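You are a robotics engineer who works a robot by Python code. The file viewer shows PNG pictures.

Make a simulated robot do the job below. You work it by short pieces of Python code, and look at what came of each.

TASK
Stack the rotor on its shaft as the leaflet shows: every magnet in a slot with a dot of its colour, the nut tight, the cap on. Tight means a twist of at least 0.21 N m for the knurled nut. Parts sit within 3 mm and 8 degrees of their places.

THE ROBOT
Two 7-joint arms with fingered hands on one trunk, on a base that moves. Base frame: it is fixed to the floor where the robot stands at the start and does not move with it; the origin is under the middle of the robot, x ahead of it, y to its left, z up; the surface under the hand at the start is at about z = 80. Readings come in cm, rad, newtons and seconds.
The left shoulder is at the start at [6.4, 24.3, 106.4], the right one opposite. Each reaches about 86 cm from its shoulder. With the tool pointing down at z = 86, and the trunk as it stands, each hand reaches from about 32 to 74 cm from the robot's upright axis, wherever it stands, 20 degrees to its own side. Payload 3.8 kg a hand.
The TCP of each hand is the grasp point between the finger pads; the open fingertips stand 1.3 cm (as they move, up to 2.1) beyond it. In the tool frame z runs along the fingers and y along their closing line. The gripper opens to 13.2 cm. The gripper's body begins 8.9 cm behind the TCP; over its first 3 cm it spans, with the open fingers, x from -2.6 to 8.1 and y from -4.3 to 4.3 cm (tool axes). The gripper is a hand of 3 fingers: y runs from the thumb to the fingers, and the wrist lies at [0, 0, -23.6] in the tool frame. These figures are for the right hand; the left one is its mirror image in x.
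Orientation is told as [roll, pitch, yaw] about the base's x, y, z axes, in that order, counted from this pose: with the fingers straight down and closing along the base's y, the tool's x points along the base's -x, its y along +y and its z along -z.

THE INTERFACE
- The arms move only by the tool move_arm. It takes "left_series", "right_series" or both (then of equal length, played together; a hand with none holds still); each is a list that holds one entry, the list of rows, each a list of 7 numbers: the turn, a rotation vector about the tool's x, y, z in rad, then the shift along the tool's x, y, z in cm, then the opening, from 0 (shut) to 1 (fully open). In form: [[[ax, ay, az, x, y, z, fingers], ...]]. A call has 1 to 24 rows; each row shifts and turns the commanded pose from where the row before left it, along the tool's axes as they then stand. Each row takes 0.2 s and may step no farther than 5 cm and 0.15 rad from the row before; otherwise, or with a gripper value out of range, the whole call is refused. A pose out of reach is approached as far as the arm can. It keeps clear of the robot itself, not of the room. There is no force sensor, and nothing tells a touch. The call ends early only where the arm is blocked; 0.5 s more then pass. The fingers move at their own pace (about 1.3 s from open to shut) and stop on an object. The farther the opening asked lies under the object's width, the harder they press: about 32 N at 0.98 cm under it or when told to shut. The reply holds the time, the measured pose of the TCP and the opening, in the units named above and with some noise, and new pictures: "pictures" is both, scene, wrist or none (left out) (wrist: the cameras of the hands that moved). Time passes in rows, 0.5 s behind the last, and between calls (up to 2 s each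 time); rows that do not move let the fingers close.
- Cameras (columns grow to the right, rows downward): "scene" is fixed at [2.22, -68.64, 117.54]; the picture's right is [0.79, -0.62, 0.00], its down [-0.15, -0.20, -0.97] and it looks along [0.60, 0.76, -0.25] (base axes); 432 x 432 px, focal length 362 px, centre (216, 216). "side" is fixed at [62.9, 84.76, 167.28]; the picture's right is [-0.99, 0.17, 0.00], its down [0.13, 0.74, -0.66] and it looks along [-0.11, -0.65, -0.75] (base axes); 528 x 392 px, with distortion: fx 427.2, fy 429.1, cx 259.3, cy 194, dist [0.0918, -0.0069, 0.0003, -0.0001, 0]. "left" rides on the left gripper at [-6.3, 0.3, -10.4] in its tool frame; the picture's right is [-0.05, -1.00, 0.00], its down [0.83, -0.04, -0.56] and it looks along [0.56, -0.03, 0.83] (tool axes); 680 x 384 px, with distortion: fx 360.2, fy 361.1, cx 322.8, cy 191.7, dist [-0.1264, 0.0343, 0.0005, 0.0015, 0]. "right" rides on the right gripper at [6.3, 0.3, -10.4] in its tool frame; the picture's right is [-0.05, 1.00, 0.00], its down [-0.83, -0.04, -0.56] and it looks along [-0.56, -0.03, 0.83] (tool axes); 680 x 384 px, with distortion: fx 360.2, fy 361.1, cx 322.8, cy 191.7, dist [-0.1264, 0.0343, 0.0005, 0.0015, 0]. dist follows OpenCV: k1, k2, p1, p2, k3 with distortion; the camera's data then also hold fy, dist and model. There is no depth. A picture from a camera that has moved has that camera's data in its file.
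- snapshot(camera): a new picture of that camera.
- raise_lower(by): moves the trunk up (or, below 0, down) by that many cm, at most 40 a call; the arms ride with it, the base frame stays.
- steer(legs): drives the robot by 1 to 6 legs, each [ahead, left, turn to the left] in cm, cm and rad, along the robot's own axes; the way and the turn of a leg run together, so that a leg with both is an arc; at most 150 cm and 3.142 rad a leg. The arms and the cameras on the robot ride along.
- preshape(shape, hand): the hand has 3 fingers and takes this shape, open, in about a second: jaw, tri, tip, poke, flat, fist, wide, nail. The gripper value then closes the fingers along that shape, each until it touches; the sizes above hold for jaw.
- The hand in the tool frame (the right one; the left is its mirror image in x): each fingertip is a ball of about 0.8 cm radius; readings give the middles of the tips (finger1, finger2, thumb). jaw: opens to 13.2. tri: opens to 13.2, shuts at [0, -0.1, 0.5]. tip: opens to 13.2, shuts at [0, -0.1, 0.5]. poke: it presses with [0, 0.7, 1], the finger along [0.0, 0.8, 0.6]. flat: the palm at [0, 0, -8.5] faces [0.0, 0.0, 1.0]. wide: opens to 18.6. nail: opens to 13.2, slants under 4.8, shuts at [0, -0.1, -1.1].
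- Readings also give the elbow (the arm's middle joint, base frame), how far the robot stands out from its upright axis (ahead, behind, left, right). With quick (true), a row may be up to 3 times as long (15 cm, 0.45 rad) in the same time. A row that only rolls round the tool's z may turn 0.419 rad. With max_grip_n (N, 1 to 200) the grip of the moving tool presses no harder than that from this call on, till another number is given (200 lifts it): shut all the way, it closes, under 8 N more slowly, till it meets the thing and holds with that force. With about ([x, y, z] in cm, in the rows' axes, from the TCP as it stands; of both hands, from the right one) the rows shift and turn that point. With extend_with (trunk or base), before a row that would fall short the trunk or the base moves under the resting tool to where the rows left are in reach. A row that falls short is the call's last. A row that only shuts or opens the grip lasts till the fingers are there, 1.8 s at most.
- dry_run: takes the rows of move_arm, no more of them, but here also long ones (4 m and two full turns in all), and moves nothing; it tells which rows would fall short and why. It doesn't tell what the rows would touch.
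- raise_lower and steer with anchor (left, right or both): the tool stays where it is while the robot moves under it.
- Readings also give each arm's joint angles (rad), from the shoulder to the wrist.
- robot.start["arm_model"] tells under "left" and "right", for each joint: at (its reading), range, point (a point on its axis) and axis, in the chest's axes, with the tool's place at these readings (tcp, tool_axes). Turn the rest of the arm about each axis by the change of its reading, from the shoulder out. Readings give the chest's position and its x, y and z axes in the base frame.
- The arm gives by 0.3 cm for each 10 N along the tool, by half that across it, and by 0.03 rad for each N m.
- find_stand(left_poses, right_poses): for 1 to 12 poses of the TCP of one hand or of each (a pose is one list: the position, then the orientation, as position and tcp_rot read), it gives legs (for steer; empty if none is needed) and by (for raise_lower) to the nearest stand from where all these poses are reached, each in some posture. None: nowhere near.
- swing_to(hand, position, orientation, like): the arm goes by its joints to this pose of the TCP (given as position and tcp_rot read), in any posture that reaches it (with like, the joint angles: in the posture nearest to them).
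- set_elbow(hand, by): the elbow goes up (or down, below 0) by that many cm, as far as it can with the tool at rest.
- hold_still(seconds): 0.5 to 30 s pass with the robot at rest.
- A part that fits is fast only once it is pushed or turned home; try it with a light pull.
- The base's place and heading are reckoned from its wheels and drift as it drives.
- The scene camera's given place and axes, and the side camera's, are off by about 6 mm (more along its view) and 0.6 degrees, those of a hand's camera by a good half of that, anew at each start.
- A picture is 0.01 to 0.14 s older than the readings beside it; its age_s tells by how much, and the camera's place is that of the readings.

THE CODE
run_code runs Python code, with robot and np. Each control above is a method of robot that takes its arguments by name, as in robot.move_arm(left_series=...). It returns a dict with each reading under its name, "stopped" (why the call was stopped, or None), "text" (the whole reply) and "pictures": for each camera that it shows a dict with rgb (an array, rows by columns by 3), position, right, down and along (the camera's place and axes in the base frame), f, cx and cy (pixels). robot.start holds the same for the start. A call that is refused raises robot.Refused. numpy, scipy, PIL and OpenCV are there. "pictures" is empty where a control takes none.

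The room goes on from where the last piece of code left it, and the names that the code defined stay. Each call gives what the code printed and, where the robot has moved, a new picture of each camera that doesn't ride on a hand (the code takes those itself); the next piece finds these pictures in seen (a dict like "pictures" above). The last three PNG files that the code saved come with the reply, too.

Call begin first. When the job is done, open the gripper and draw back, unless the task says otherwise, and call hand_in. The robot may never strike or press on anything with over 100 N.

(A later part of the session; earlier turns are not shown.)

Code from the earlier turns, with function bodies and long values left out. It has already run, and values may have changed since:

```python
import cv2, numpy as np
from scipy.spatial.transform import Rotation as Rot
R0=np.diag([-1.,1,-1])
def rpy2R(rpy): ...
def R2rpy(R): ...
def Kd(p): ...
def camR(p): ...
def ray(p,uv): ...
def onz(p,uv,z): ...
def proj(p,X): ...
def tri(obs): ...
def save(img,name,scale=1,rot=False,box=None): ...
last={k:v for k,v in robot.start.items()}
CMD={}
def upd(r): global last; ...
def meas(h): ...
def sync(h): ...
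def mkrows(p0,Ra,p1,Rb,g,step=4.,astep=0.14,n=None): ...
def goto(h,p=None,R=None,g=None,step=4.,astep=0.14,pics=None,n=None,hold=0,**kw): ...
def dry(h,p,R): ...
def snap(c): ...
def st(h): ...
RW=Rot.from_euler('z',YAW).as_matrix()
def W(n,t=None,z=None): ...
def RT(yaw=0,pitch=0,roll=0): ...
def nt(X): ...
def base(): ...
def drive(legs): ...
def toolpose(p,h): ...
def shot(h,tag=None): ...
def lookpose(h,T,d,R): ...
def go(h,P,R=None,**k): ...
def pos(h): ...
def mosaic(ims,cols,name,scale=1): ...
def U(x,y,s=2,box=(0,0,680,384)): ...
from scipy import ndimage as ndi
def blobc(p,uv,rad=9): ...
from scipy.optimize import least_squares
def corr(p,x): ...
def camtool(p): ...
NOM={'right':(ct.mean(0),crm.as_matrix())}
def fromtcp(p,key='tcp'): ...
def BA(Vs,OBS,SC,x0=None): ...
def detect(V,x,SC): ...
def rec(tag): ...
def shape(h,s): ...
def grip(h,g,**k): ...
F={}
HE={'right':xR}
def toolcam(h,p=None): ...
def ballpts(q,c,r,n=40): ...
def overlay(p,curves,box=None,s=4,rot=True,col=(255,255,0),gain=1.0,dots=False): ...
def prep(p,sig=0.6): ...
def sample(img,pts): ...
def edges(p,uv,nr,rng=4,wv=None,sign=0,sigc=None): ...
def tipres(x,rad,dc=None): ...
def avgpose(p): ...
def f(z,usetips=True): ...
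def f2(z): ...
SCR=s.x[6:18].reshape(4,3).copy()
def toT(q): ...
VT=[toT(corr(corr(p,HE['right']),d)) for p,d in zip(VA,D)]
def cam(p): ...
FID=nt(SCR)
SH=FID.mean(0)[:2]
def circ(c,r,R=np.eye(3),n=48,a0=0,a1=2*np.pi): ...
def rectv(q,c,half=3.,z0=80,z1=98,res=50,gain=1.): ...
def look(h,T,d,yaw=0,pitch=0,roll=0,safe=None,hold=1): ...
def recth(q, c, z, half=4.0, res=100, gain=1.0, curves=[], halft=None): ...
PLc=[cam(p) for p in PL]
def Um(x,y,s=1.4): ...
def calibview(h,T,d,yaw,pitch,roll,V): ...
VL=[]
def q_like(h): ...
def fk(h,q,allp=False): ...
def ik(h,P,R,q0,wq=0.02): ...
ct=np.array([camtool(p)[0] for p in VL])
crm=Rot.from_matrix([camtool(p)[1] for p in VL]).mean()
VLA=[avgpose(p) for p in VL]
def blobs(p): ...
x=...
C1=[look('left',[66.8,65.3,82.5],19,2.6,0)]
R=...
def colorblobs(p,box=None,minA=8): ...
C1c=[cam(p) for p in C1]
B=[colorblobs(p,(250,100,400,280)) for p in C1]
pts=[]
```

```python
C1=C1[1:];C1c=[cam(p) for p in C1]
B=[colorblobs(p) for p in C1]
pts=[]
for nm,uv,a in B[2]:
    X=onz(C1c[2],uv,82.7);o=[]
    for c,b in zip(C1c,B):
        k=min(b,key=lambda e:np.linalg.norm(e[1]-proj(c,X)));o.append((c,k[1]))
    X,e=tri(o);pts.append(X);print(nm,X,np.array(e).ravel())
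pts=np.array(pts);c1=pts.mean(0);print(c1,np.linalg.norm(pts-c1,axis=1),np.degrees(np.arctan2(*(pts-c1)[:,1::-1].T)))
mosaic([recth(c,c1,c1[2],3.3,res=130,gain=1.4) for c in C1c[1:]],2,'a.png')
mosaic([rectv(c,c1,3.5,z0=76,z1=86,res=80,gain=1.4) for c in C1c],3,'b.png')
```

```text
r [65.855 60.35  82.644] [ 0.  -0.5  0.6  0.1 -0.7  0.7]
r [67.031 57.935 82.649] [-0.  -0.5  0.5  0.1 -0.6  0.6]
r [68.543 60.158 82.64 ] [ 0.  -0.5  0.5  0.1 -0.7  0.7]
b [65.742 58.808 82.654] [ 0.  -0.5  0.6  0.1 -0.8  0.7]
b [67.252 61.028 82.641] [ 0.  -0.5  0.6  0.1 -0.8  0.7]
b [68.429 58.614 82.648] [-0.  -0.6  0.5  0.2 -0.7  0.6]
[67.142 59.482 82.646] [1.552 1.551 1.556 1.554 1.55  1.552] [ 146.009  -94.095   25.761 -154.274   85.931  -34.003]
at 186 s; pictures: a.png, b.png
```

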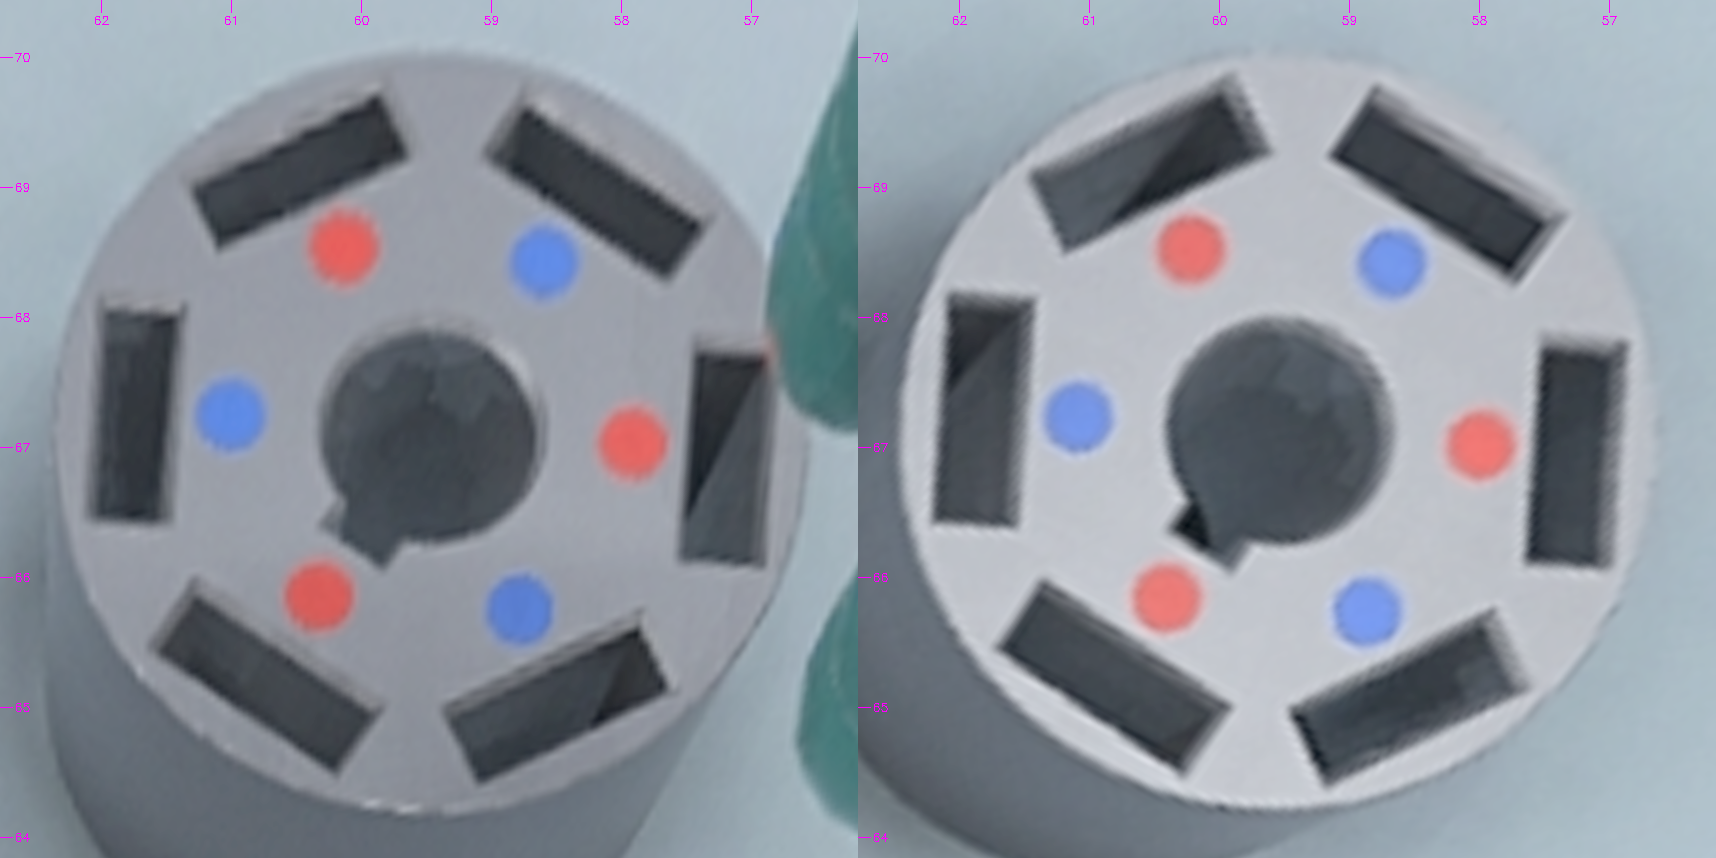

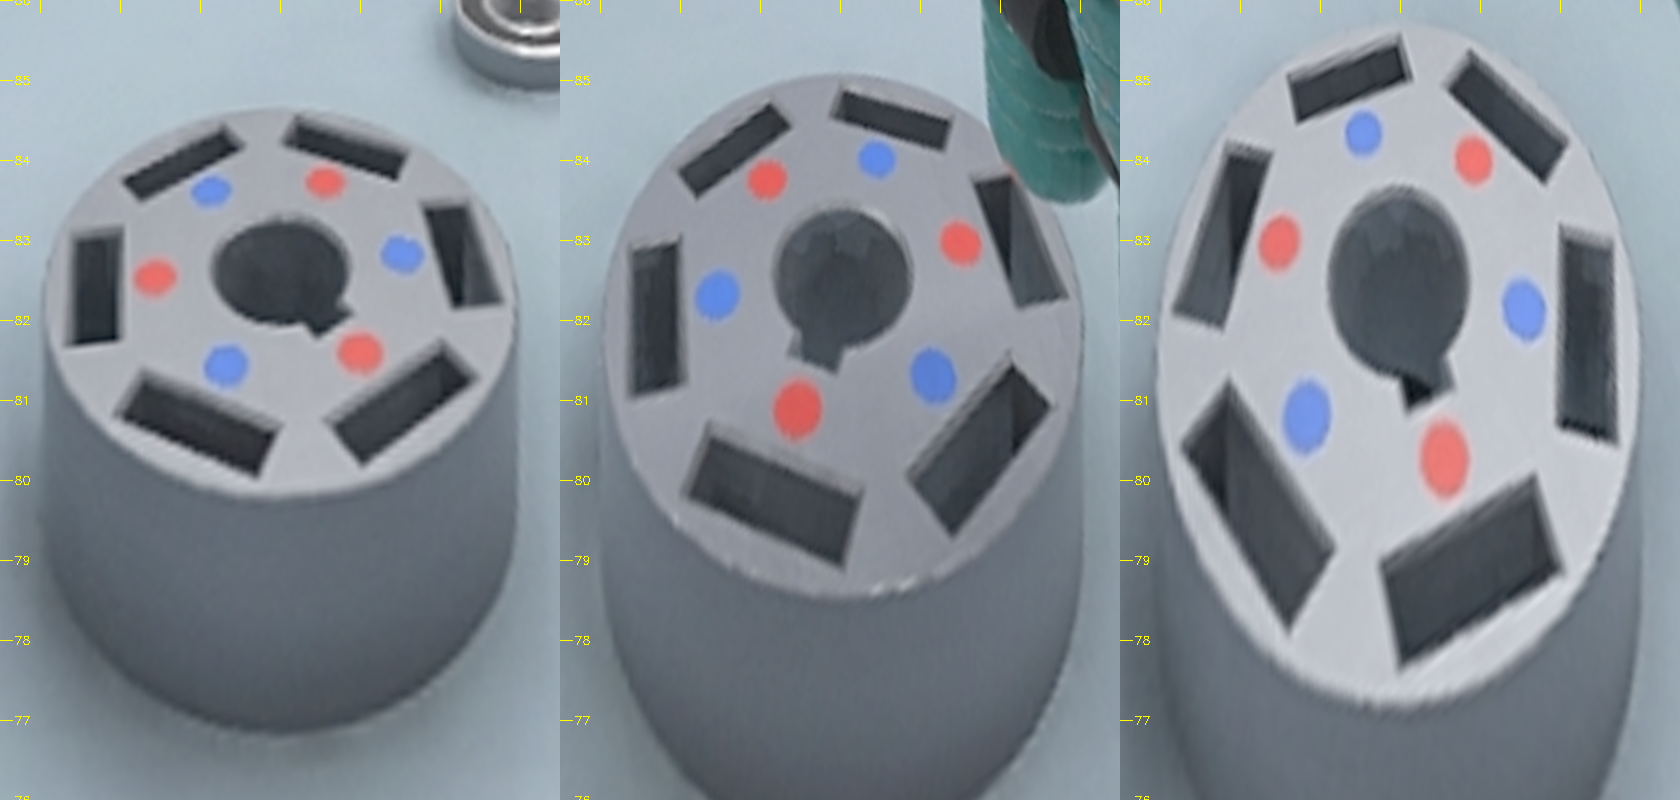

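```python
go('left',[58,66,100],RT(2.0));go('left',[40,70,103],RT(1.5))
def fingermask(p,dil=3):
    im=cv2.GaussianBlur(p['rgb'].astype(np.float32),(0,0),1)
    m=((im[...,1]-im[...,0])>0.33*im[...,1])&(im[...,1]>25)&(im[...,1]>0.85*im[...,2])
    return ndi.binary_dilation(ndi.binary_opening(m),iterations=dil)
def curvefit(model,x0,cams,rngs=(6,3,2),prior=None,minstr=6,verbose=True,wv=None,fs=0.3):
    """model(x,c) -> list of (points Nx3) polylines; fit to picture edges"""
    x=np.array(x0,float)
    for rng in rngs:
        data=[]
        for c in cams:
            if '_fm' not in c: c['_fm']=fingermask(c)
            for k,P in enumerate(model(x,c)):
                w_=wv;sg_=0
                if isinstance(P,tuple): P,w_,sg_=P
                uv=proj(c,P);tg=np.gradient(uv,axis=0);tg/=np.linalg.norm(tg,axis=1)[:,None];nr=np.c_[tg[:,1],-tg[:,0]]
                off,sg=edges(c,uv,nr,rng,wv=w_,sign=sg_,sigc=rng)
                e=uv+off[:,None]*nr
                ii=np.clip(np.round(e).astype(int),0,[c['rgb'].shape[1]-1,c['rgb'].shape[0]-1])
                ok=(sg>minstr)&~c['_fm'][ii[:,1],ii[:,0]]
                data.append((c,k,ok,e[ok],nr[ok]))
        def f(x):
            out=[];cache={}
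            for c,k,ok,e,nr in data:
                if id(c) not in cache: cache[id(c)]=model(x,c)
                P=cache[id(c)][k]
                if isinstance(P,tuple): P=P[0]
                if ok.any(): out.append(((proj(c,P[ok])-e)*nr).sum(1))
            if prior is not None: out.append(prior(x))
            return np.concatenate(out)
        s=least_squares(f,x,loss='cauchy',f_scale=fs*max(1,rng/2));x=s.x
    r=f(x)
    if verbose: print('fit',x,'n',len(r),'mad %.2f'%np.median(np.abs(r)))
    return x,data
def tiltR(a,b): return Rot.from_rotvec([a,b,0]).as_matrix()
def cylcurves(ctop,R,r,h,c,parts='FNB',n=30,m=0.15):
    d=R.T@(c['position']-ctop);a=np.arctan2(d[1],d[0]);dd=np.hypot(d[0],d[1])
    b=np.arccos(min(r/dd,0.999))
    out=[]
    if 'F' in parts: out.append(circ(ctop,r,R,n,a+b+0.02,a+2*np.pi-b-0.02))
    if 'N' in parts: out.append(circ(ctop,r,R,n//2,a-b*0.8,a+b*0.8))
    if 'B' in parts: out.append(circ(ctop-R[:,2]*h,r,R,n//2,a-b*0.98,a+b*0.98))
    if 'S' in parts:
        for sgn in(-1,1):
            e=R@np.array([np.cos(a+sgn*b),np.sin(a+sgn*b),0])*r
            out.append(ctop+e-np.linspace(m,h-m,8)[:,None]*R[:,2])
    return out
def showfit(model,x,c,ctr,half=70,s=5,gain=1.2):
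    u=proj(c,np.array(ctr,float));box=(u[0]-half,u[1]-half,u[0]+half,u[1]+half);box=[int(round(b)) for b in box];box[2]=box[0]+2*half;box[3]=box[1]+2*half
    return overlay(c,[proj(c,P[0] if isinstance(P,tuple) else P) for P in model(x,c)],box=box,s=s,gain=gain,col=(255,0,255))
mc=lambda x,c: cylcurves(np.array([x[0],x[1],x[2]]),np.eye(3),x[3],x[4],c,'FNBS')
xc,_=curvefit(mc,[*c1,2.92,2.65],C1c)
PV=PLc+[VT[i] for i in (0,1,5,7,9,12)]
mp=lambda x,c: cylcurves(np.array([x[0],x[1],x[2]]),np.eye(3),x[3],x[4],c,'FB')
xp,_=curvefit(mp,[36.5,44.15,81.4,2.95,0.4],PV,wv=[1,0,-1])
mosaic([showfit(mc,xc,C1c[0],c1),showfit(mp,xp,PV[1],xp[:3])],2,'a.png')
q=toolcam('right')
def onx(q,uv,x):
    v=ray(q,uv);return q['position']+v*(x-q['position'][0])/v[0]
bx=(70,90,600,260)
for nm,xy,xx in [('f DIP',(497,365),2.1),('f PIP',(245,188),2.25),('t DIP',(1176,224),1.0),('t PIP',(1484,43),1.15)]:
    print(nm,onx(q,U(*xy,3,bx),xx))
print(F['tip',0.2]['tips'])
```

```text
fit [67.146 59.462 82.623  2.925  2.452] n 187 mad 0.30
fit [36.546 44.186 81.602  2.932  0.147] n 352 mad 0.18
f DIP [ 2.1    3.662 -1.288]
f PIP [ 2.25   4.631 -4.572]
t DIP [ 1.    -3.143 -1.565]
t PIP [ 1.15  -5.02  -4.389]
[[ 1.18  2.19  0.42]
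 [-1.21  2.2   0.54]
 [ 0.02 -2.14  0.38]]
at 189 s; pictures: scene, side, a.png
```

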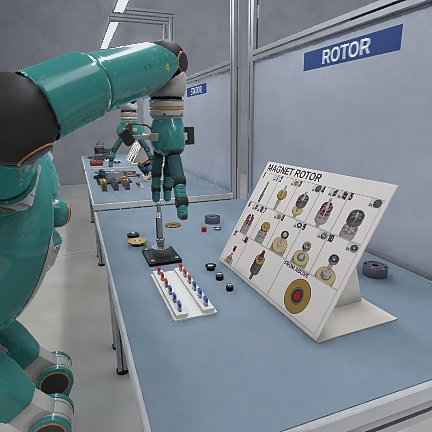

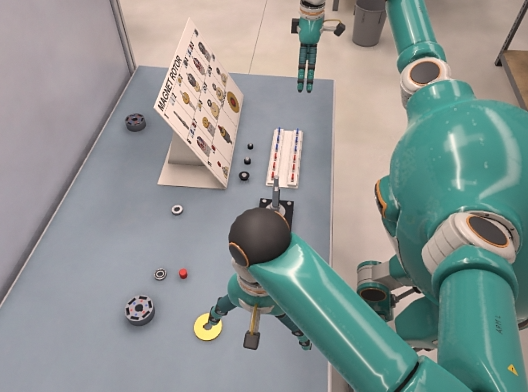

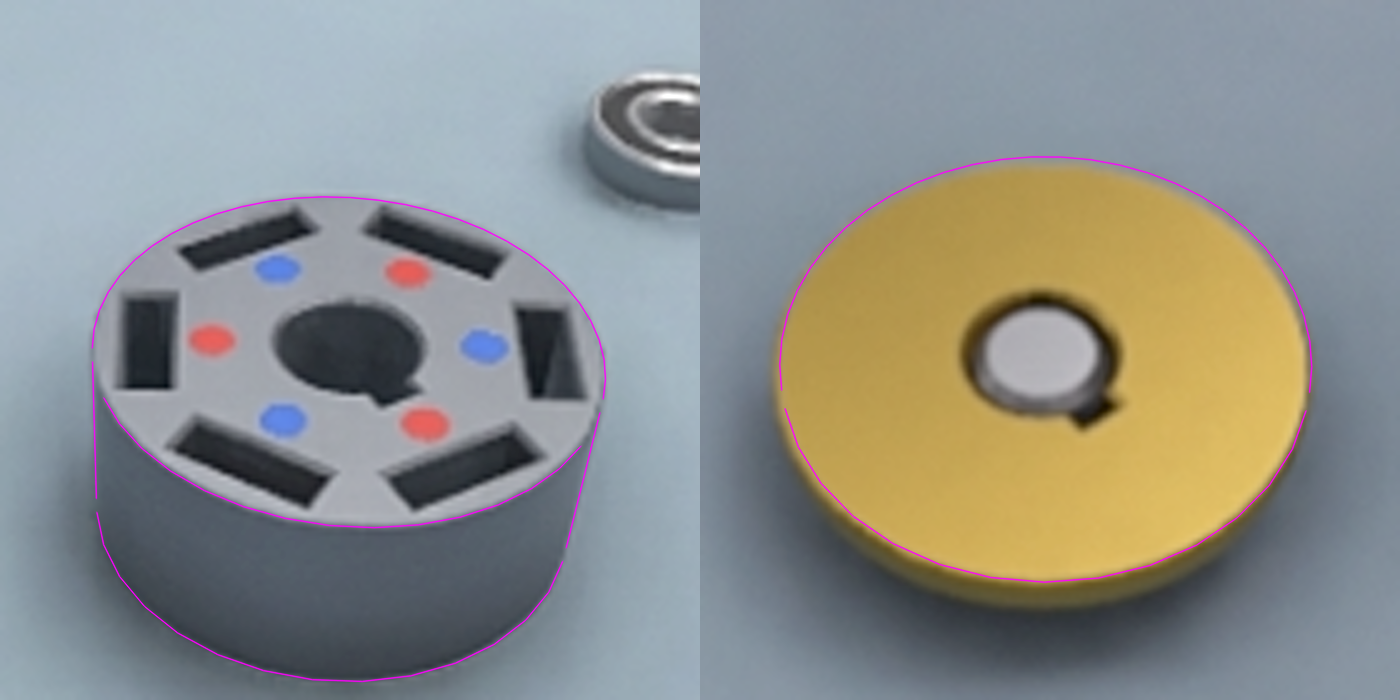

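```python
def screwobs(c,tol=0.22):
    O=[]
    for j,X in enumerate(FID):
        uv=proj(c,X)
        if (X-c['position'])@c['along']<3: continue
        ring=proj(c,circ(X,0.42,n=24));A=cv2.contourArea(ring.astype(np.float32));rad=int(np.linalg.norm(ring-uv,axis=1).max()+3.5)
        b=blobc(c,uv,rad)
        if b is not None and abs(b[1]/A-1)<tol: O.append((X,b[0]))
    return O
def refine(c,O=None,sp=0.05,sr=0.001,verbose=False,spx=0.15):
    if O is None: O=screwobs(c)
    if not O:
        if verbose: print('no fiducials')
        return c
    X=np.array([o[0] for o in O]);uv=np.array([o[1] for o in O])
    f=lambda d: np.r_[(proj(corr(c,d),X)-uv).ravel()/spx,d[:3]/sr,d[3:]/sp]
    s=least_squares(f,np.zeros(6),loss='soft_l1',f_scale=2)
    c2=corr(c,s.x)
    if verbose: print('refine n',len(O),'shift',c2['position']-c['position'],'rot',s.x[:3]*1000,'res %.2f'%np.abs(proj(c2,X)-uv).max())
    return c2
for c in VT[:3]:
    for X in FID:
        b=blobc(c,proj(c,X))
        if b: print(round(b[1]/cv2.contourArea(proj(c,circ(X,0.42,n=24)).astype(np.float32)),2),end=' ')
print()
PLr=[refine(c,verbose=True) for c in PLc]
VLT=[refine(cam(p)) for p in VL]
PV=PLr+[VT[i] for i in (0,1,5,7,9,12)]+[VLT[i] for i in (0,1,3,5,9,10,12,13)]
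mp=lambda x,c: cylcurves(np.array([x[0],x[1],x[2]]),np.eye(3),x[3],0.4,c,'FN')
xp,_=curvefit(mp,[36.55,44.18,81.58,2.93],PV,rngs=(2,2))
mb=lambda x,c: cylcurves(np.array(xp[:3]),np.eye(3),xp[3],x[0],c,'B')
xb,_=curvefit(mb,[0.42],[PLr[1],VLT[0],VLT[1],VT[9]],rngs=(1.5,1.5))
def polar(c,ctr,R,r0,r1,n=720,nr=8):
    th=np.arange(n)*2*np.pi/n;rr=np.linspace(r0,r1,nr)
    P=np.array(ctr)+np.stack([rr[:,None]*np.cos(th),rr[:,None]*np.sin(th),0*rr[:,None]*th],-1)@R.T
    return th,sample(prep(c,0.4),proj(c,P.reshape(-1,3))).reshape(nr,n,3)
def keyangle(c,ctr,R=np.eye(3),guess=None):
    th,v=polar(c,ctr,R,0.93,1.0);g=v.mean(0);g=g[:,0]-0.3*g[:,2]
    g=np.median(g)-g
    gs=ndi.uniform_filter1d(g,40,mode='wrap')
    if guess is not None: gs=np.where(np.cos(th-guess)>0.9,gs,-1e9)
    k=gs.argmax();idx=(k+np.arange(-50,51));gg=g[idx%720];w=np.clip((gg-0.3*gg.max())/(0.3*gg.max()),0,1)
    return np.degrees((w*idx).sum()/w.sum()*2*np.pi/720),w.sum()/2
for c in PV: print(np.round(keyangle(c,xp[:3],guess=np.radians(212)),1),end=' ')
# shaft axis
def ms(x,c):
    R=tiltR(x[2],x[3]);o=np.array([x[0],x[1],91.])
    d=c['position']-o;a=np.arctan2(d[1],d[0])
    out=cylcurves(o+R[:,2]*4.7,R,x[4],1.8,c,'S')
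    if np.cos(a)<-0.7 or np.cos(a)>0.8: out+=cylcurves(o+R[:,2]*0.6,R,x[5],4.5,c,'S')
    return out
xs,_=curvefit(ms,[*SH,0,0,0.55,0.76],VT+VLT,rngs=(3,2),minstr=4)
mosaic([showfit(ms,xs,c,[*SH,91],half=70,s=4) for c in (VT[9],VLT[0],VLT[4])],3,'a.png')
```

```text
1.77 1.64 1.62 1.67 1.72 1.65 1.64 1.71 1.65 1.65 1.68 
no fiducials
no fiducials
fit [36.542 44.209 81.6    2.917] n 640 mad 0.32
fit [0.168] n 39 mad 0.38
[215.5  50.5] [207.4  35.8] [216.2  34.1] [215.8  35.6] [216.6  34.8] [216.6  36.8] [215.4  36.2] [216.8  32.4] [209.6  35.2] [207.1  32.4] [213.5  37. ] [213.2  32.2] [212.7  35. ] [213.   42.4] [211.9  35.4] [208.7  34.8] fit [40.883 30.665  0.005  0.01   0.576  0.796] n 644 mad 0.39
at 189 s; pictures: a.png
```

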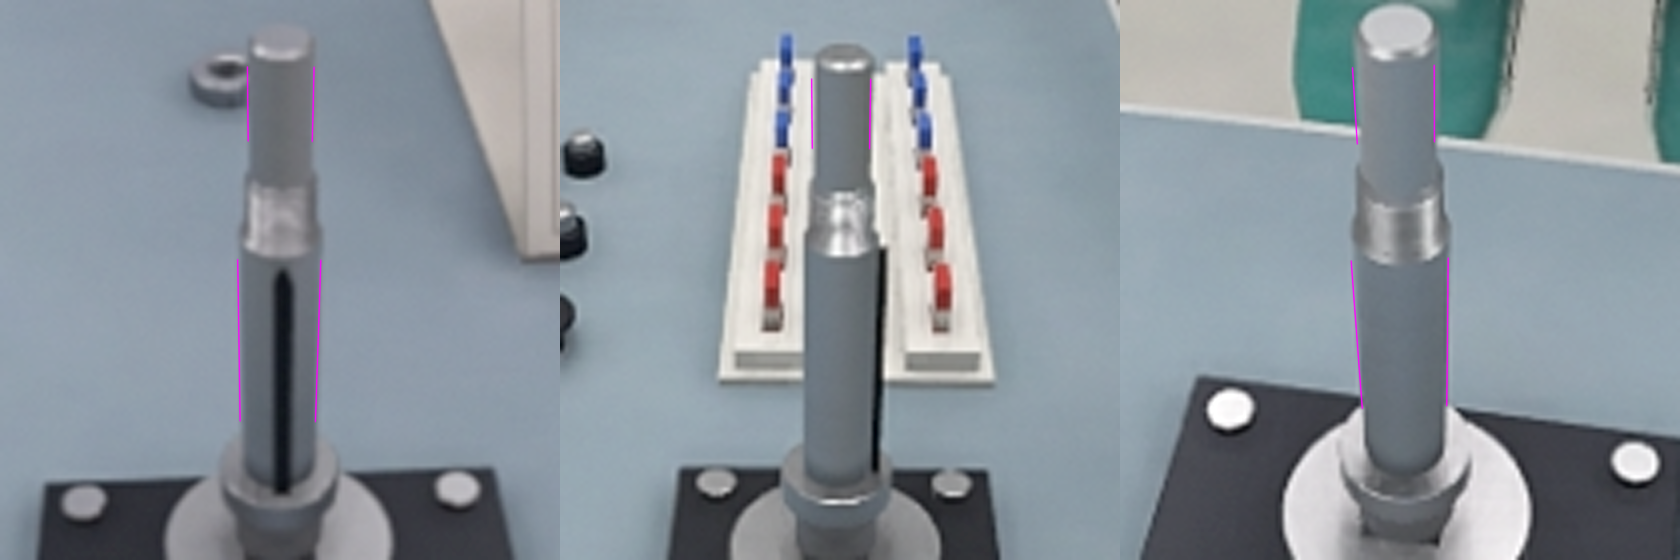

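```python
def screwobs(c,tol=0.17):
    O=[]
    for j,X in enumerate(FID):
        uv=proj(c,X)
        if (X-c['position'])@c['along']<3: continue
        ring=proj(c,circ(X,0.54,n=24));A=cv2.contourArea(ring.astype(np.float32));rad=int(np.linalg.norm(ring-uv,axis=1).max()+2.5)
        b=blobc(c,uv,rad)
        if b is not None and abs(b[1]/A-1)<tol: O.append((X,b[0]))
    return O
PLr=[refine(c,verbose=True) for c in PLc]
VLT=[refine(cam(p),verbose=True) for p in VL]
PV=PLr+[VT[i] for i in (0,1,5,7,9,12)]+[VLT[i] for i in (0,1,3,5,9,10,12,13)]
xp,_=curvefit(mp,[36.55,44.18,81.55,2.93],PV,rngs=(2,2))
mb=lambda x,c: [(P,[1,0,-1],0) for P in cylcurves(np.array(xp[:3]),np.eye(3),xp[3],x[0],c,'B')]
xb,_=curvefit(mb,[0.45],[PLr[1],VLT[0],VLT[1],VT[9]],rngs=(1.5,1.5))
for c in PV: print(np.round(keyangle(c,xp[:3],guess=np.radians(212)),1),end=' ')
xs,_=curvefit(ms,[*SH,0,0,0.55,0.76],VT+VLT,rngs=(3,2),minstr=4)
mosaic([showfit(ms,xs,c,[*SH,91],half=70,s=4) for c in (VT[9],VLT[0],VLT[4])]+[showfit(mb,xb,c,xp[:3],half=70,s=4) for c in (PLr[1],VLT[0],VLT[1])],3,'a.png')
```

```text
refine n 3 shift [0.056 0.068 0.01 ] rot [ 0.043 -0.322  0.265] res 0.15
refine n 1 shift [ 0.049 -0.014  0.05 ] rot [0.497 0.12  0.205] res 0.03
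refine n 2 shift [ 0.016 -0.056  0.029] rot [ 0.779 -0.277  0.263] res 0.13
refine n 3 shift [ 0.015 -0.086  0.014] rot [0.66  0.189 0.257] res 0.14
refine n 4 shift [ 0.041 -0.045  0.023] rot [ 0.621 -0.64  -0.024] res 0.07
refine n 3 shift [ 0.067 -0.004  0.025] rot [-0.259 -0.553 -0.287] res 0.09
refine n 4 shift [ 0.067 -0.026 -0.035] rot [-0.838 -0.423  0.253] res 0.08
refine n 4 shift [ 0.051 -0.041  0.014] rot [-0.571 -0.556  0.621] res 0.08
refine n 4 shift [ 0.062 -0.035 -0.001] rot [-0.668  0.115 -0.026] res 0.06
refine n 3 shift [ 0.076 -0.103 -0.003] rot [-0.863  0.66  -0.089] res 0.10
refine n 4 shift [ 0.046 -0.075 -0.031] rot [ 0.234 -1.1    0.021] res 0.08
refine n 4 shift [ 0.014 -0.052 -0.013] rot [ 0.481 -0.22  -0.131] res 0.09
refine n 3 shift [-0.003 -0.006 -0.015] rot [-0.086  0.042  0.155] res 0.04
refine n 4 shift [-0.021 -0.012 -0.013] rot [-0.036  0.248  0.092] res 0.06
refine n 4 shift [-0.019 -0.054  0.003] rot [-0.066  0.869 -0.71 ] res 0.10
refine n 4 shift [-0.002 -0.116  0.036] rot [ 0.377  1.098 -0.058] res 0.08
refine n 4 shift [-0.031 -0.044 -0.024] rot [ 0.067  0.542 -0.333] res 0.11
fit [36.553 44.186 81.597  2.917] n 660 mad 0.15
fit [0.502] n 24 mad 0.35
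[211.3  44.7] [210.6  31. ] [214.4  34.6] [214.1  35.9] [214.7  34.4] [214.8  37. ] [213.7  36.2] [215.   32.7] [213.6  36.4] [212.3  33.7] [215.7  35.9] [217.   31.6] [215.7  35.9] [211.4  43.3] [213.7  36.4] [214.8  36.7] fit [40.926 30.644  0.    -0.001  0.576  0.788] n 672 mad 0.17
at 189 s; pictures: a.png
```

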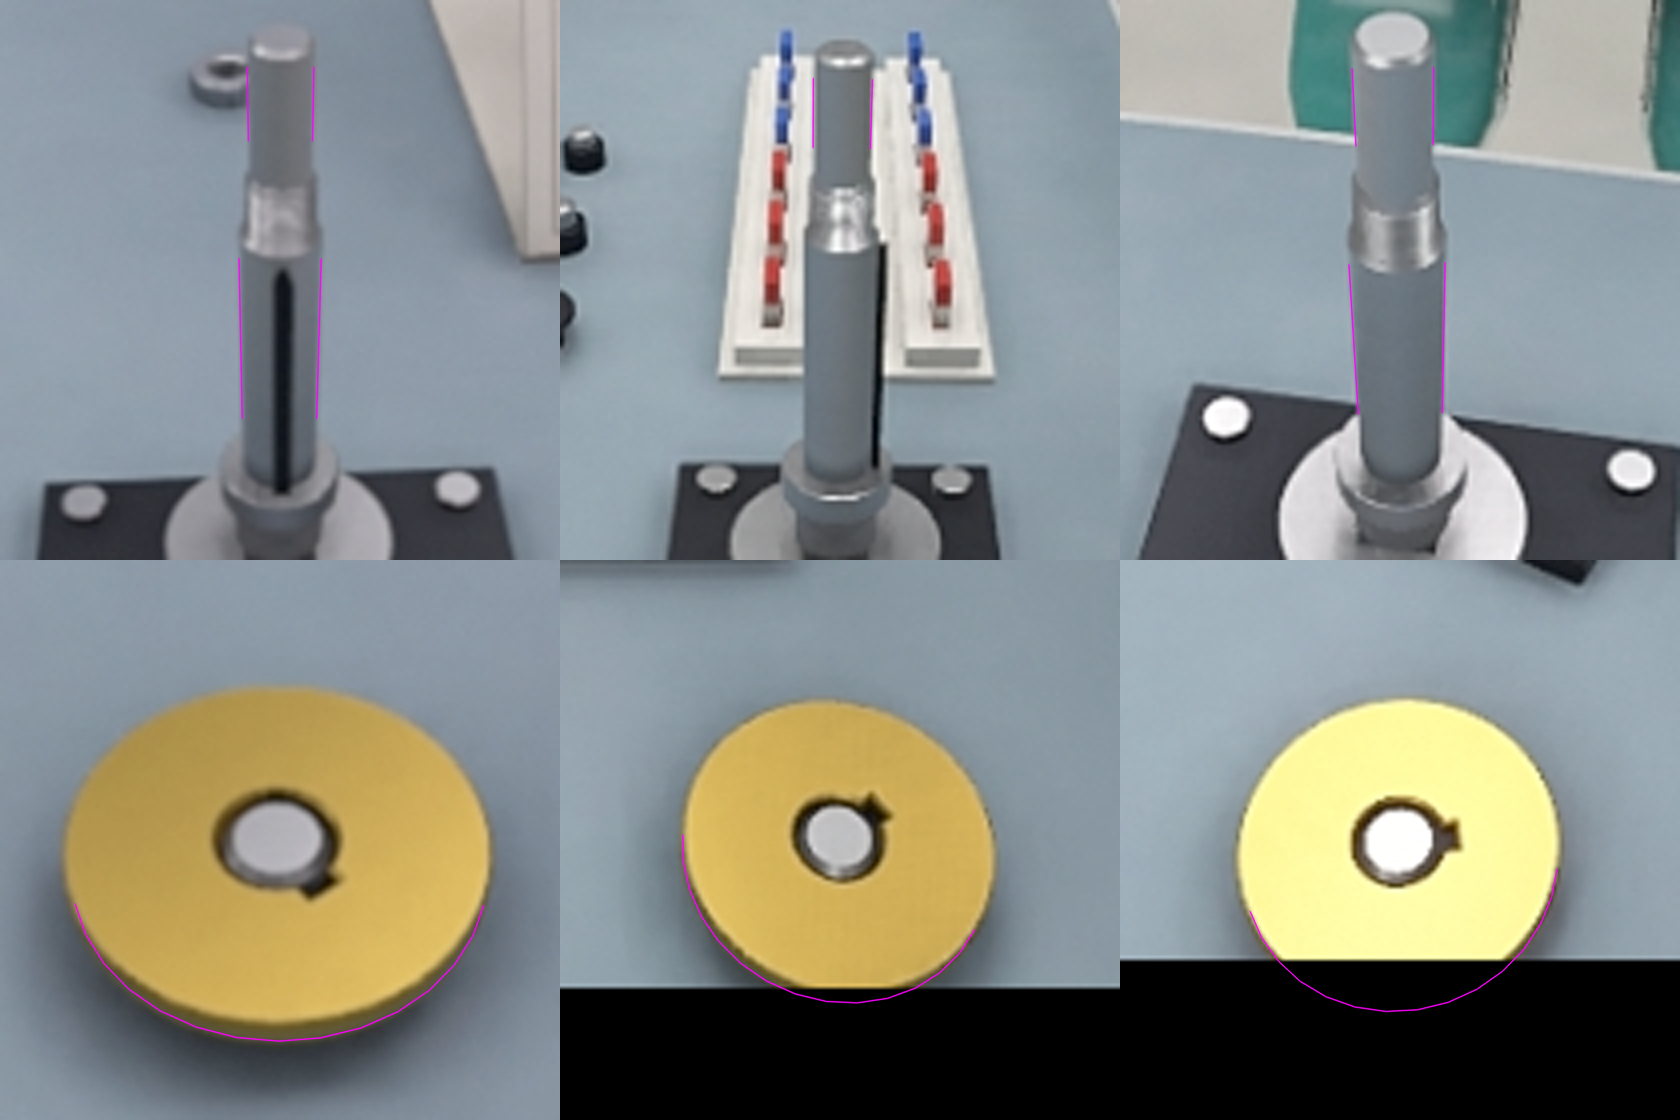

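```python
SH=np.array([40.926,30.644]);KEY=179.5
def toolof(c,h):
    q=toolcam(h);R=camR(c).T@camR(q);return c['position']-R@q['position'],R     # bench frame
def RB(yaw=0,pitch=0,roll=0): return Rot.from_euler('z',yaw).as_matrix()@rpy2R([roll,pitch,0])
def rpyB(R): 
    y,p,r=Rot.from_matrix(R@R0.T).as_euler('ZYX');return np.array([y,p,r])
def see(h,ref=True,verbose=False):
    c=cam(shot(h))
    if ref: c=refine(c,verbose=verbose)
    c['P'],c['R']=toolof(c,h);return c
def mv(h,P=None,R=None,**k): return go(h,P,None if R is None else RW@R,**k)
def cmdB(h): return nt(CMD[h][0]),RW.T@CMD[h][1]
def nudge(h,d=(0,0,0),dR=None,about=None,**k):
    P,R=cmdB(h);P=P+np.array(d,float)
    if dR is not None:
        if about is not None: P=P+(dR-np.eye(3))@(P-np.array(d,float)-about)
        R=dR@R
    return mv(h,P,R,**k)
def servo(h,P,R,tol=0.07,n=3,ref=True,move=True):
    if move: mv(h,P,R,step=2,hold=1)
    for i in range(n):
        c=see(h,ref);e=np.array(P)-c['P'];er=Rot.from_matrix(R@c['R'].T).as_rotvec()
        if (np.abs(e).max()<tol and np.abs(er).max()<0.006) or i==n-1: break
        if np.abs(e).max()>0.8: print('big error',e);break
        nudge(h,e*0.9,Rot.from_rotvec(er*0.9).as_matrix(),hold=1)
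    print('servo err',e,'rot',er);return c
mv('left',[40,74,105],RB(1.5))
Rg=RB(np.radians(34.5))
mv('right',[36,20,103],RB(0),g=0.58,max_grip_n=12);mv('right',[36.55,44.2,103],Rg)
mv('right',[36.55,44.2,88],Rg)
c=servo('right',[36.55,44.19,84],Rg)
mp2=lambda x,c: cylcurves(np.array([x[0],x[1],81.6]),np.eye(3),2.917,0.47,c,'FN')
x_,_=curvefit(mp2,xp[:2],[c],rngs=(3,2));print(keyangle(c,[*x_,81.6],guess=np.radians(212)))
st('right');print(last['right_fingertips'])
save(c,'a.png',2,rot=True)
```

```text
servo err [ 0.041  0.028 -0.004] rot [-0.001  0.003 -0.001]
fit [36.555 44.178] n 42 mad 0.07
(np.float64(214.91442575261757), np.float32(36.730846))
right [47.41, 32.11, 83.92] [-0.001, -0.003, 0.317] w 7.7 q [2.07, 0.377, -1.36, 1.744, 1.592, -1.51, -0.363] elb [43.01, 2.44, 109.23]
[[1.21, 4.57, 0.42], [-1.24, 4.58, 0.51], [-0.04, -4.76, 0.39]]
at 197 s; pictures: scene, side, a.png
```

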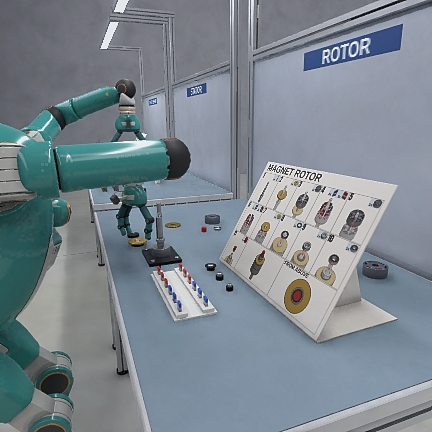

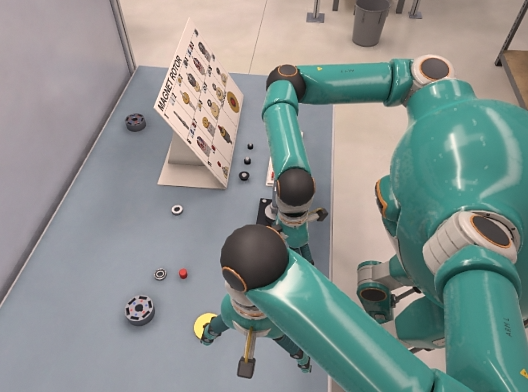

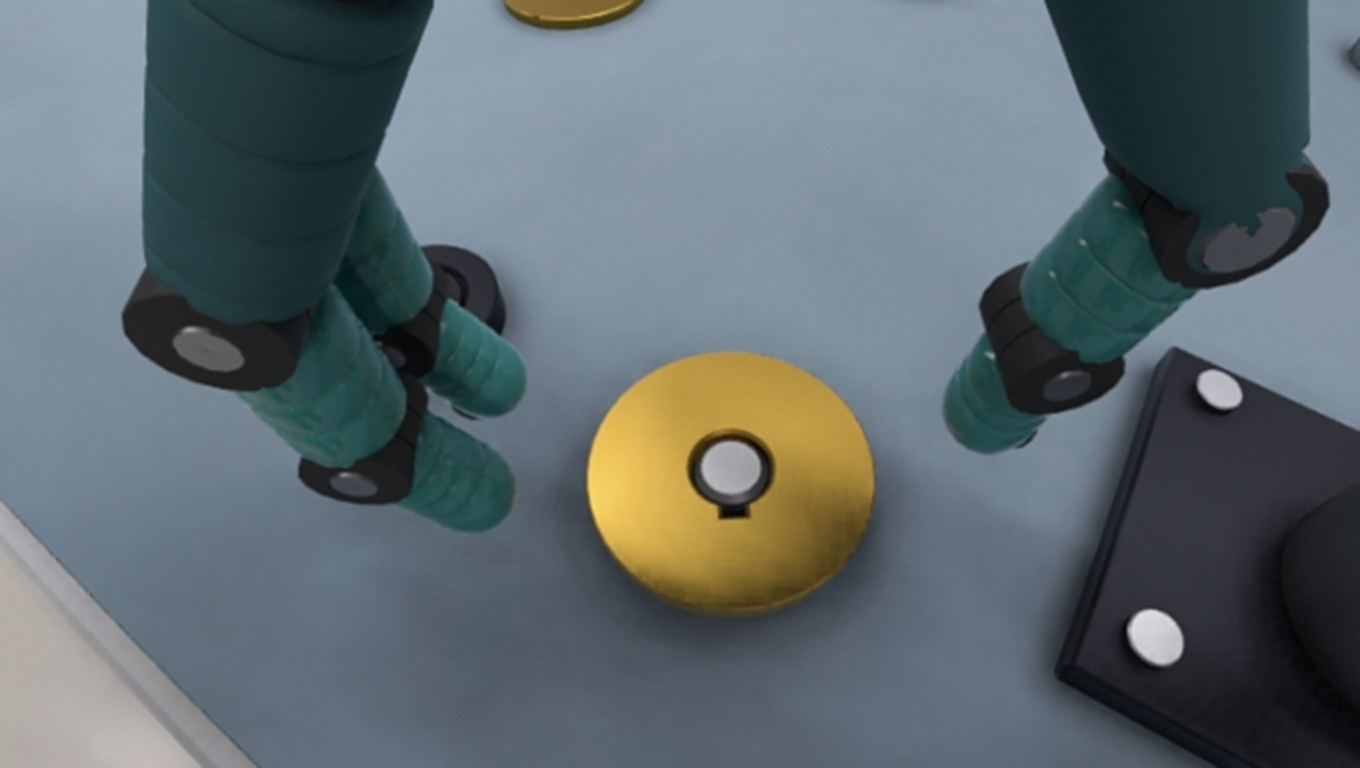

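```python
nudge('right',[0,0,-2.15],g=0.52,step=1)
c=servo('right',[36.555,44.18,81.83],Rg,move=False)
r=grip('right',0.0,max_grip_n=10)
print(last['right_width'],last['right_fingertips'],r['t'])
c2=see('right',verbose=True);print(c2['P'],rpyB(c2['R']))
mosaic([c,c2],1,'a.png',1.8)
```

```text
servo err [ 0.021  0.001 -0.096] rot [0.003 0.002 0.001]
5.21 [[1.21, 3.34, 0.53], [-1.2, 3.42, 0.51], [0.05, -3.43, 0.35]] 200.7
refine n 1 shift [0.106 0.04  0.063] rot [0.363 0.062 0.295] res 0.02
[36.599 44.137 81.848] [ 0.601  0.001 -0.002]
at 201 s; pictures: scene, side, a.png
```

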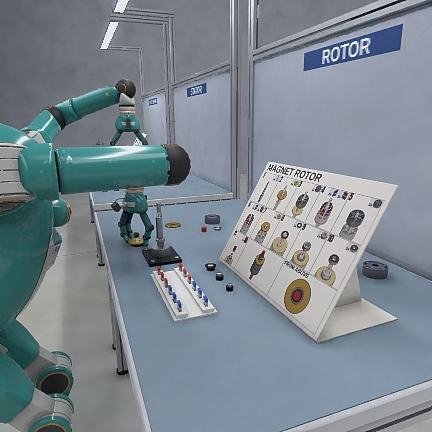

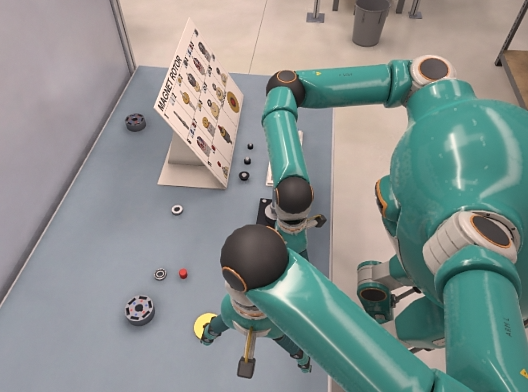

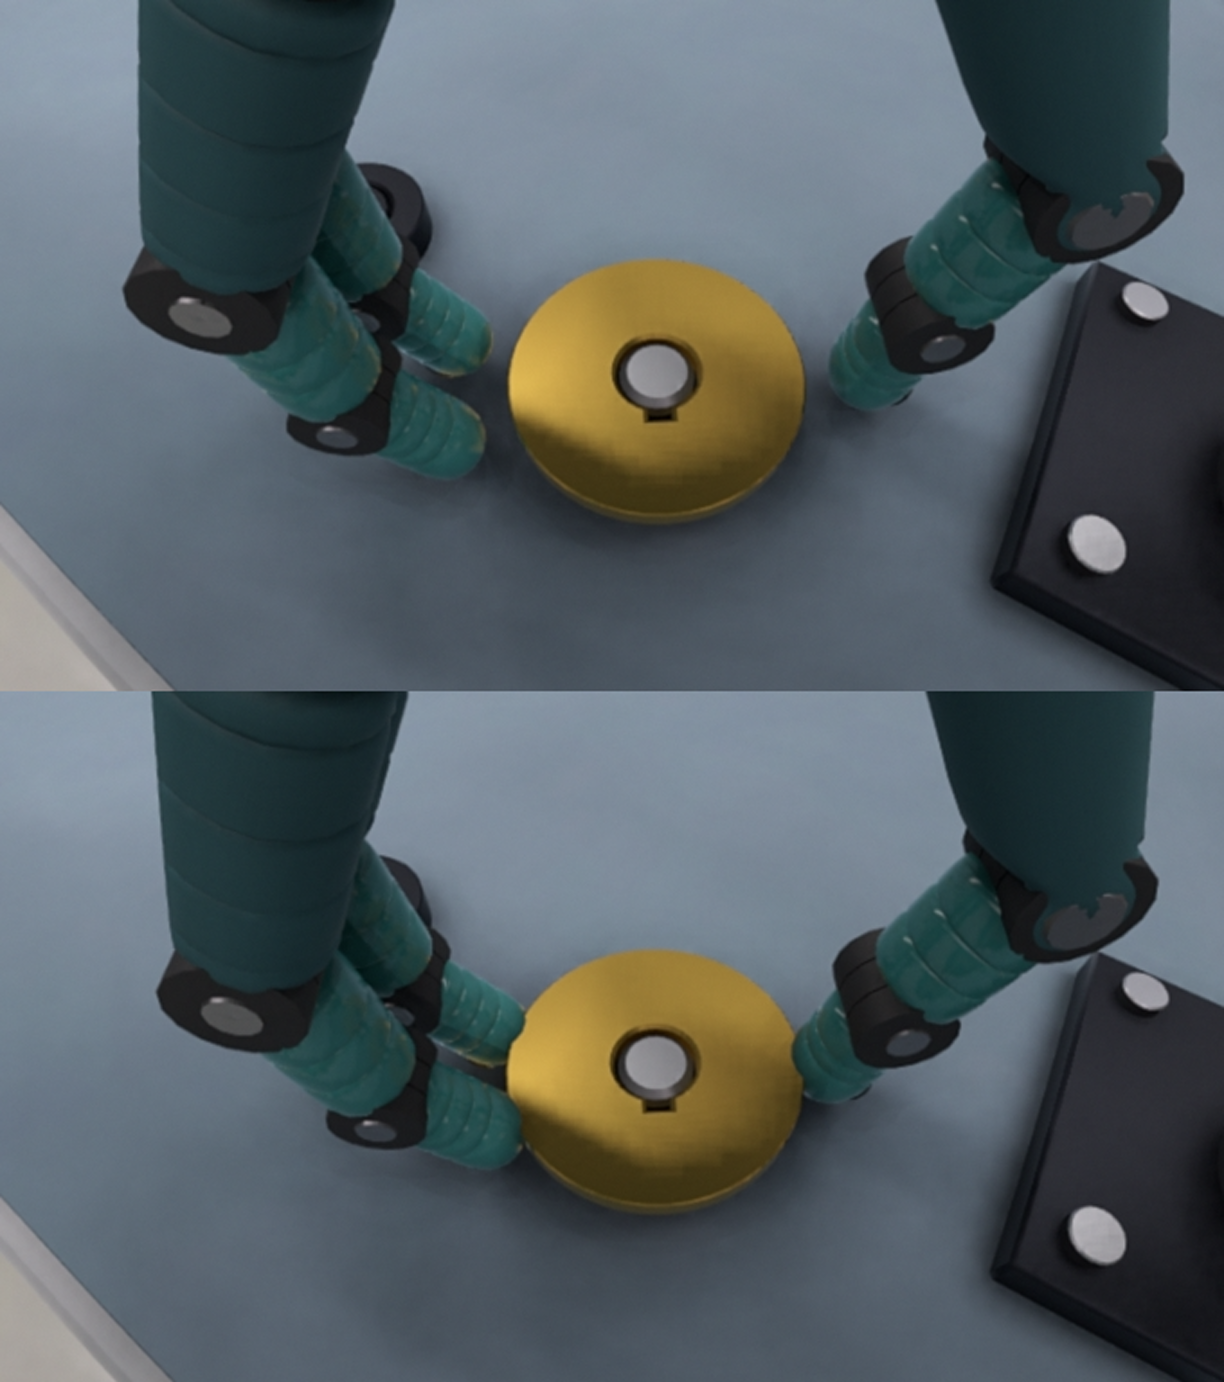

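```python
nudge('right',[0,0,1.5],step=0.4);nudge('right',[0,0,4],step=1.5,hold=1)
print(last['right_width'],last['right_fingertips'])
c=see('right')
def mplate(x,c):
    R=tiltR(x[3],x[4]);return cylcurves(np.array(x[:3]),R,2.917,0.47,c,'FN',n=50)
def fitplate(cs,x0): return curvefit(mplate,x0,cs,rngs=(4,2,2),prior=lambda x:np.r_[x[3:5]/0.2])[0]
x=fitplate([c],[*(c['P']+[0,0,-0.25]),0,0]);print('rel',x[:3]-c['P'],keyangle(c,x[:3],tiltR(*x[3:5]),np.radians(214)))
save(showfit(mplate,x,c,x[:3],half=130,s=4),'a.png')
```

```text
5.2 [[1.21, 3.34, 0.53], [-1.15, 3.44, 0.46], [0.05, -3.43, 0.35]]
fit [36.549 44.243 87.075 -0.008  0.004] n 61 mad 0.13
rel [-0.029  0.08  -0.186] (np.float64(214.4150493837009), np.float32(39.70979))
at 203 s; pictures: scene, side, a.png
```

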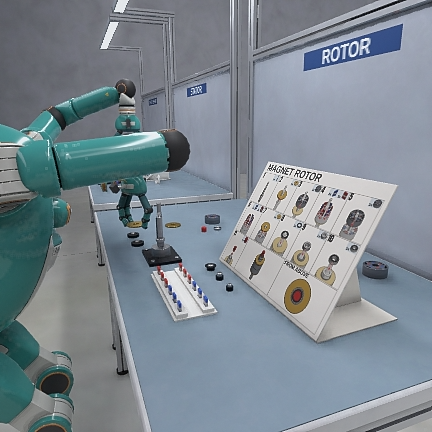

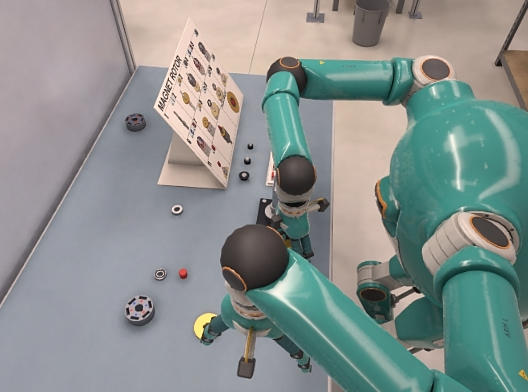

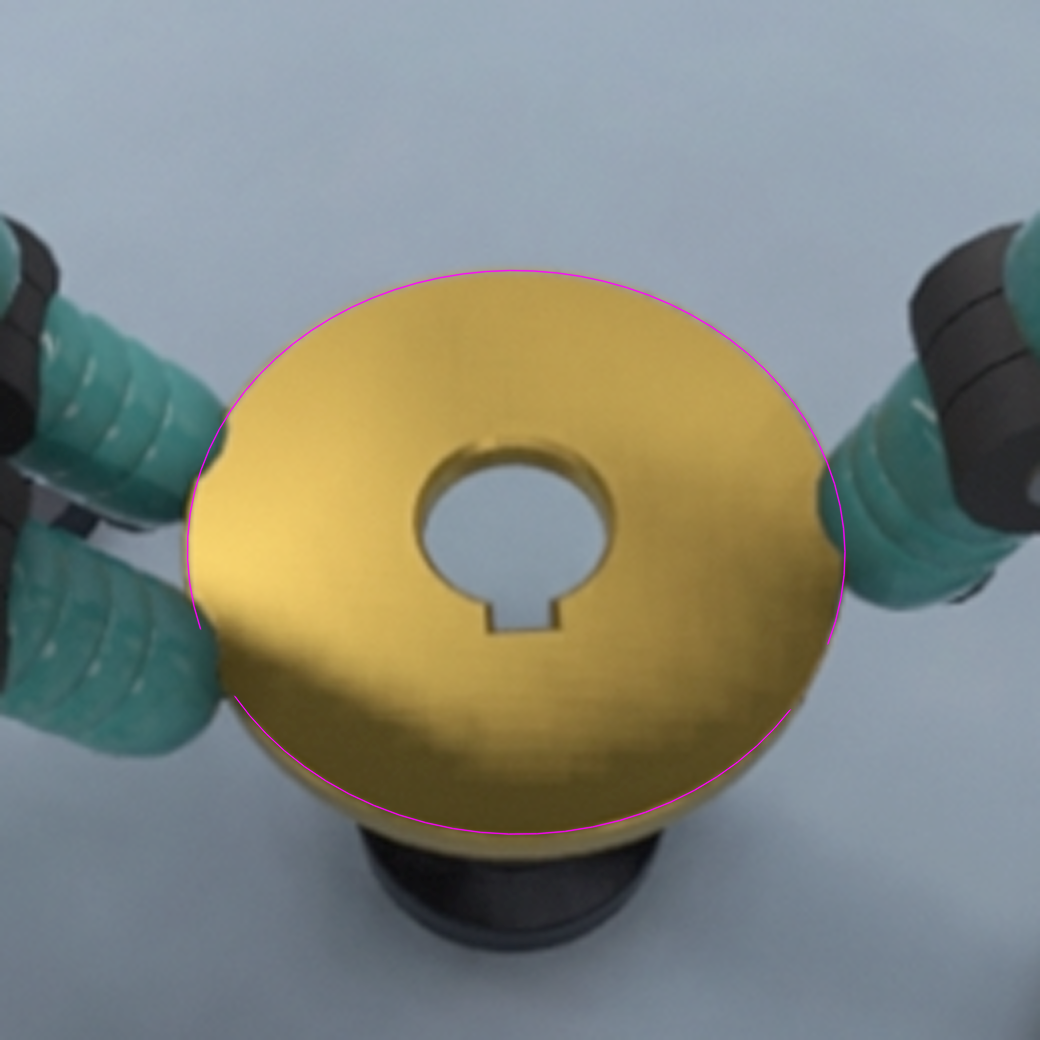

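```python
mv('right',[36.55,44.2,100],step=3)
mv('right',[40.93,30.6,100],RB(np.radians(-0.4)),step=2,astep=0.08)
def observe(T,d,yaw,pitch,safe=None):
    R=RB(yaw,pitch);P=nt(lookpose('left',T,d,RW@R))
    t=dry('left',W(P),RW@R)['text']
    if not t.startswith('every'): print(t[:250]);return
    mv('left',P,R,step=3,astep=0.1,hold=1);print('left at',P,'elbow',nt(last['left_elbow']))
observe([40.9,30.6,91],27,0.95,0.4)
cl=see('left',verbose=True);c=see('right',verbose=True)
print(c['P'],rpyB(c['R']))
mosaic([c,cl],1,'a.png',1.8)
```

```text
left at [47.887 41.201 98.705] elbow [ 35.032  71.852 118.81 ]
refine n 3 shift [-0.055 -0.051  0.019] rot [0.686 0.387 0.004] res 0.07
refine n 2 shift [ 0.001 -0.028  0.033] rot [ 0.15   0.493 -0.44 ] res 0.12
[ 40.981  30.691 100.064] [ 0.004 -0.002  0.001]
at 209 s; pictures: scene, side, a.png
```

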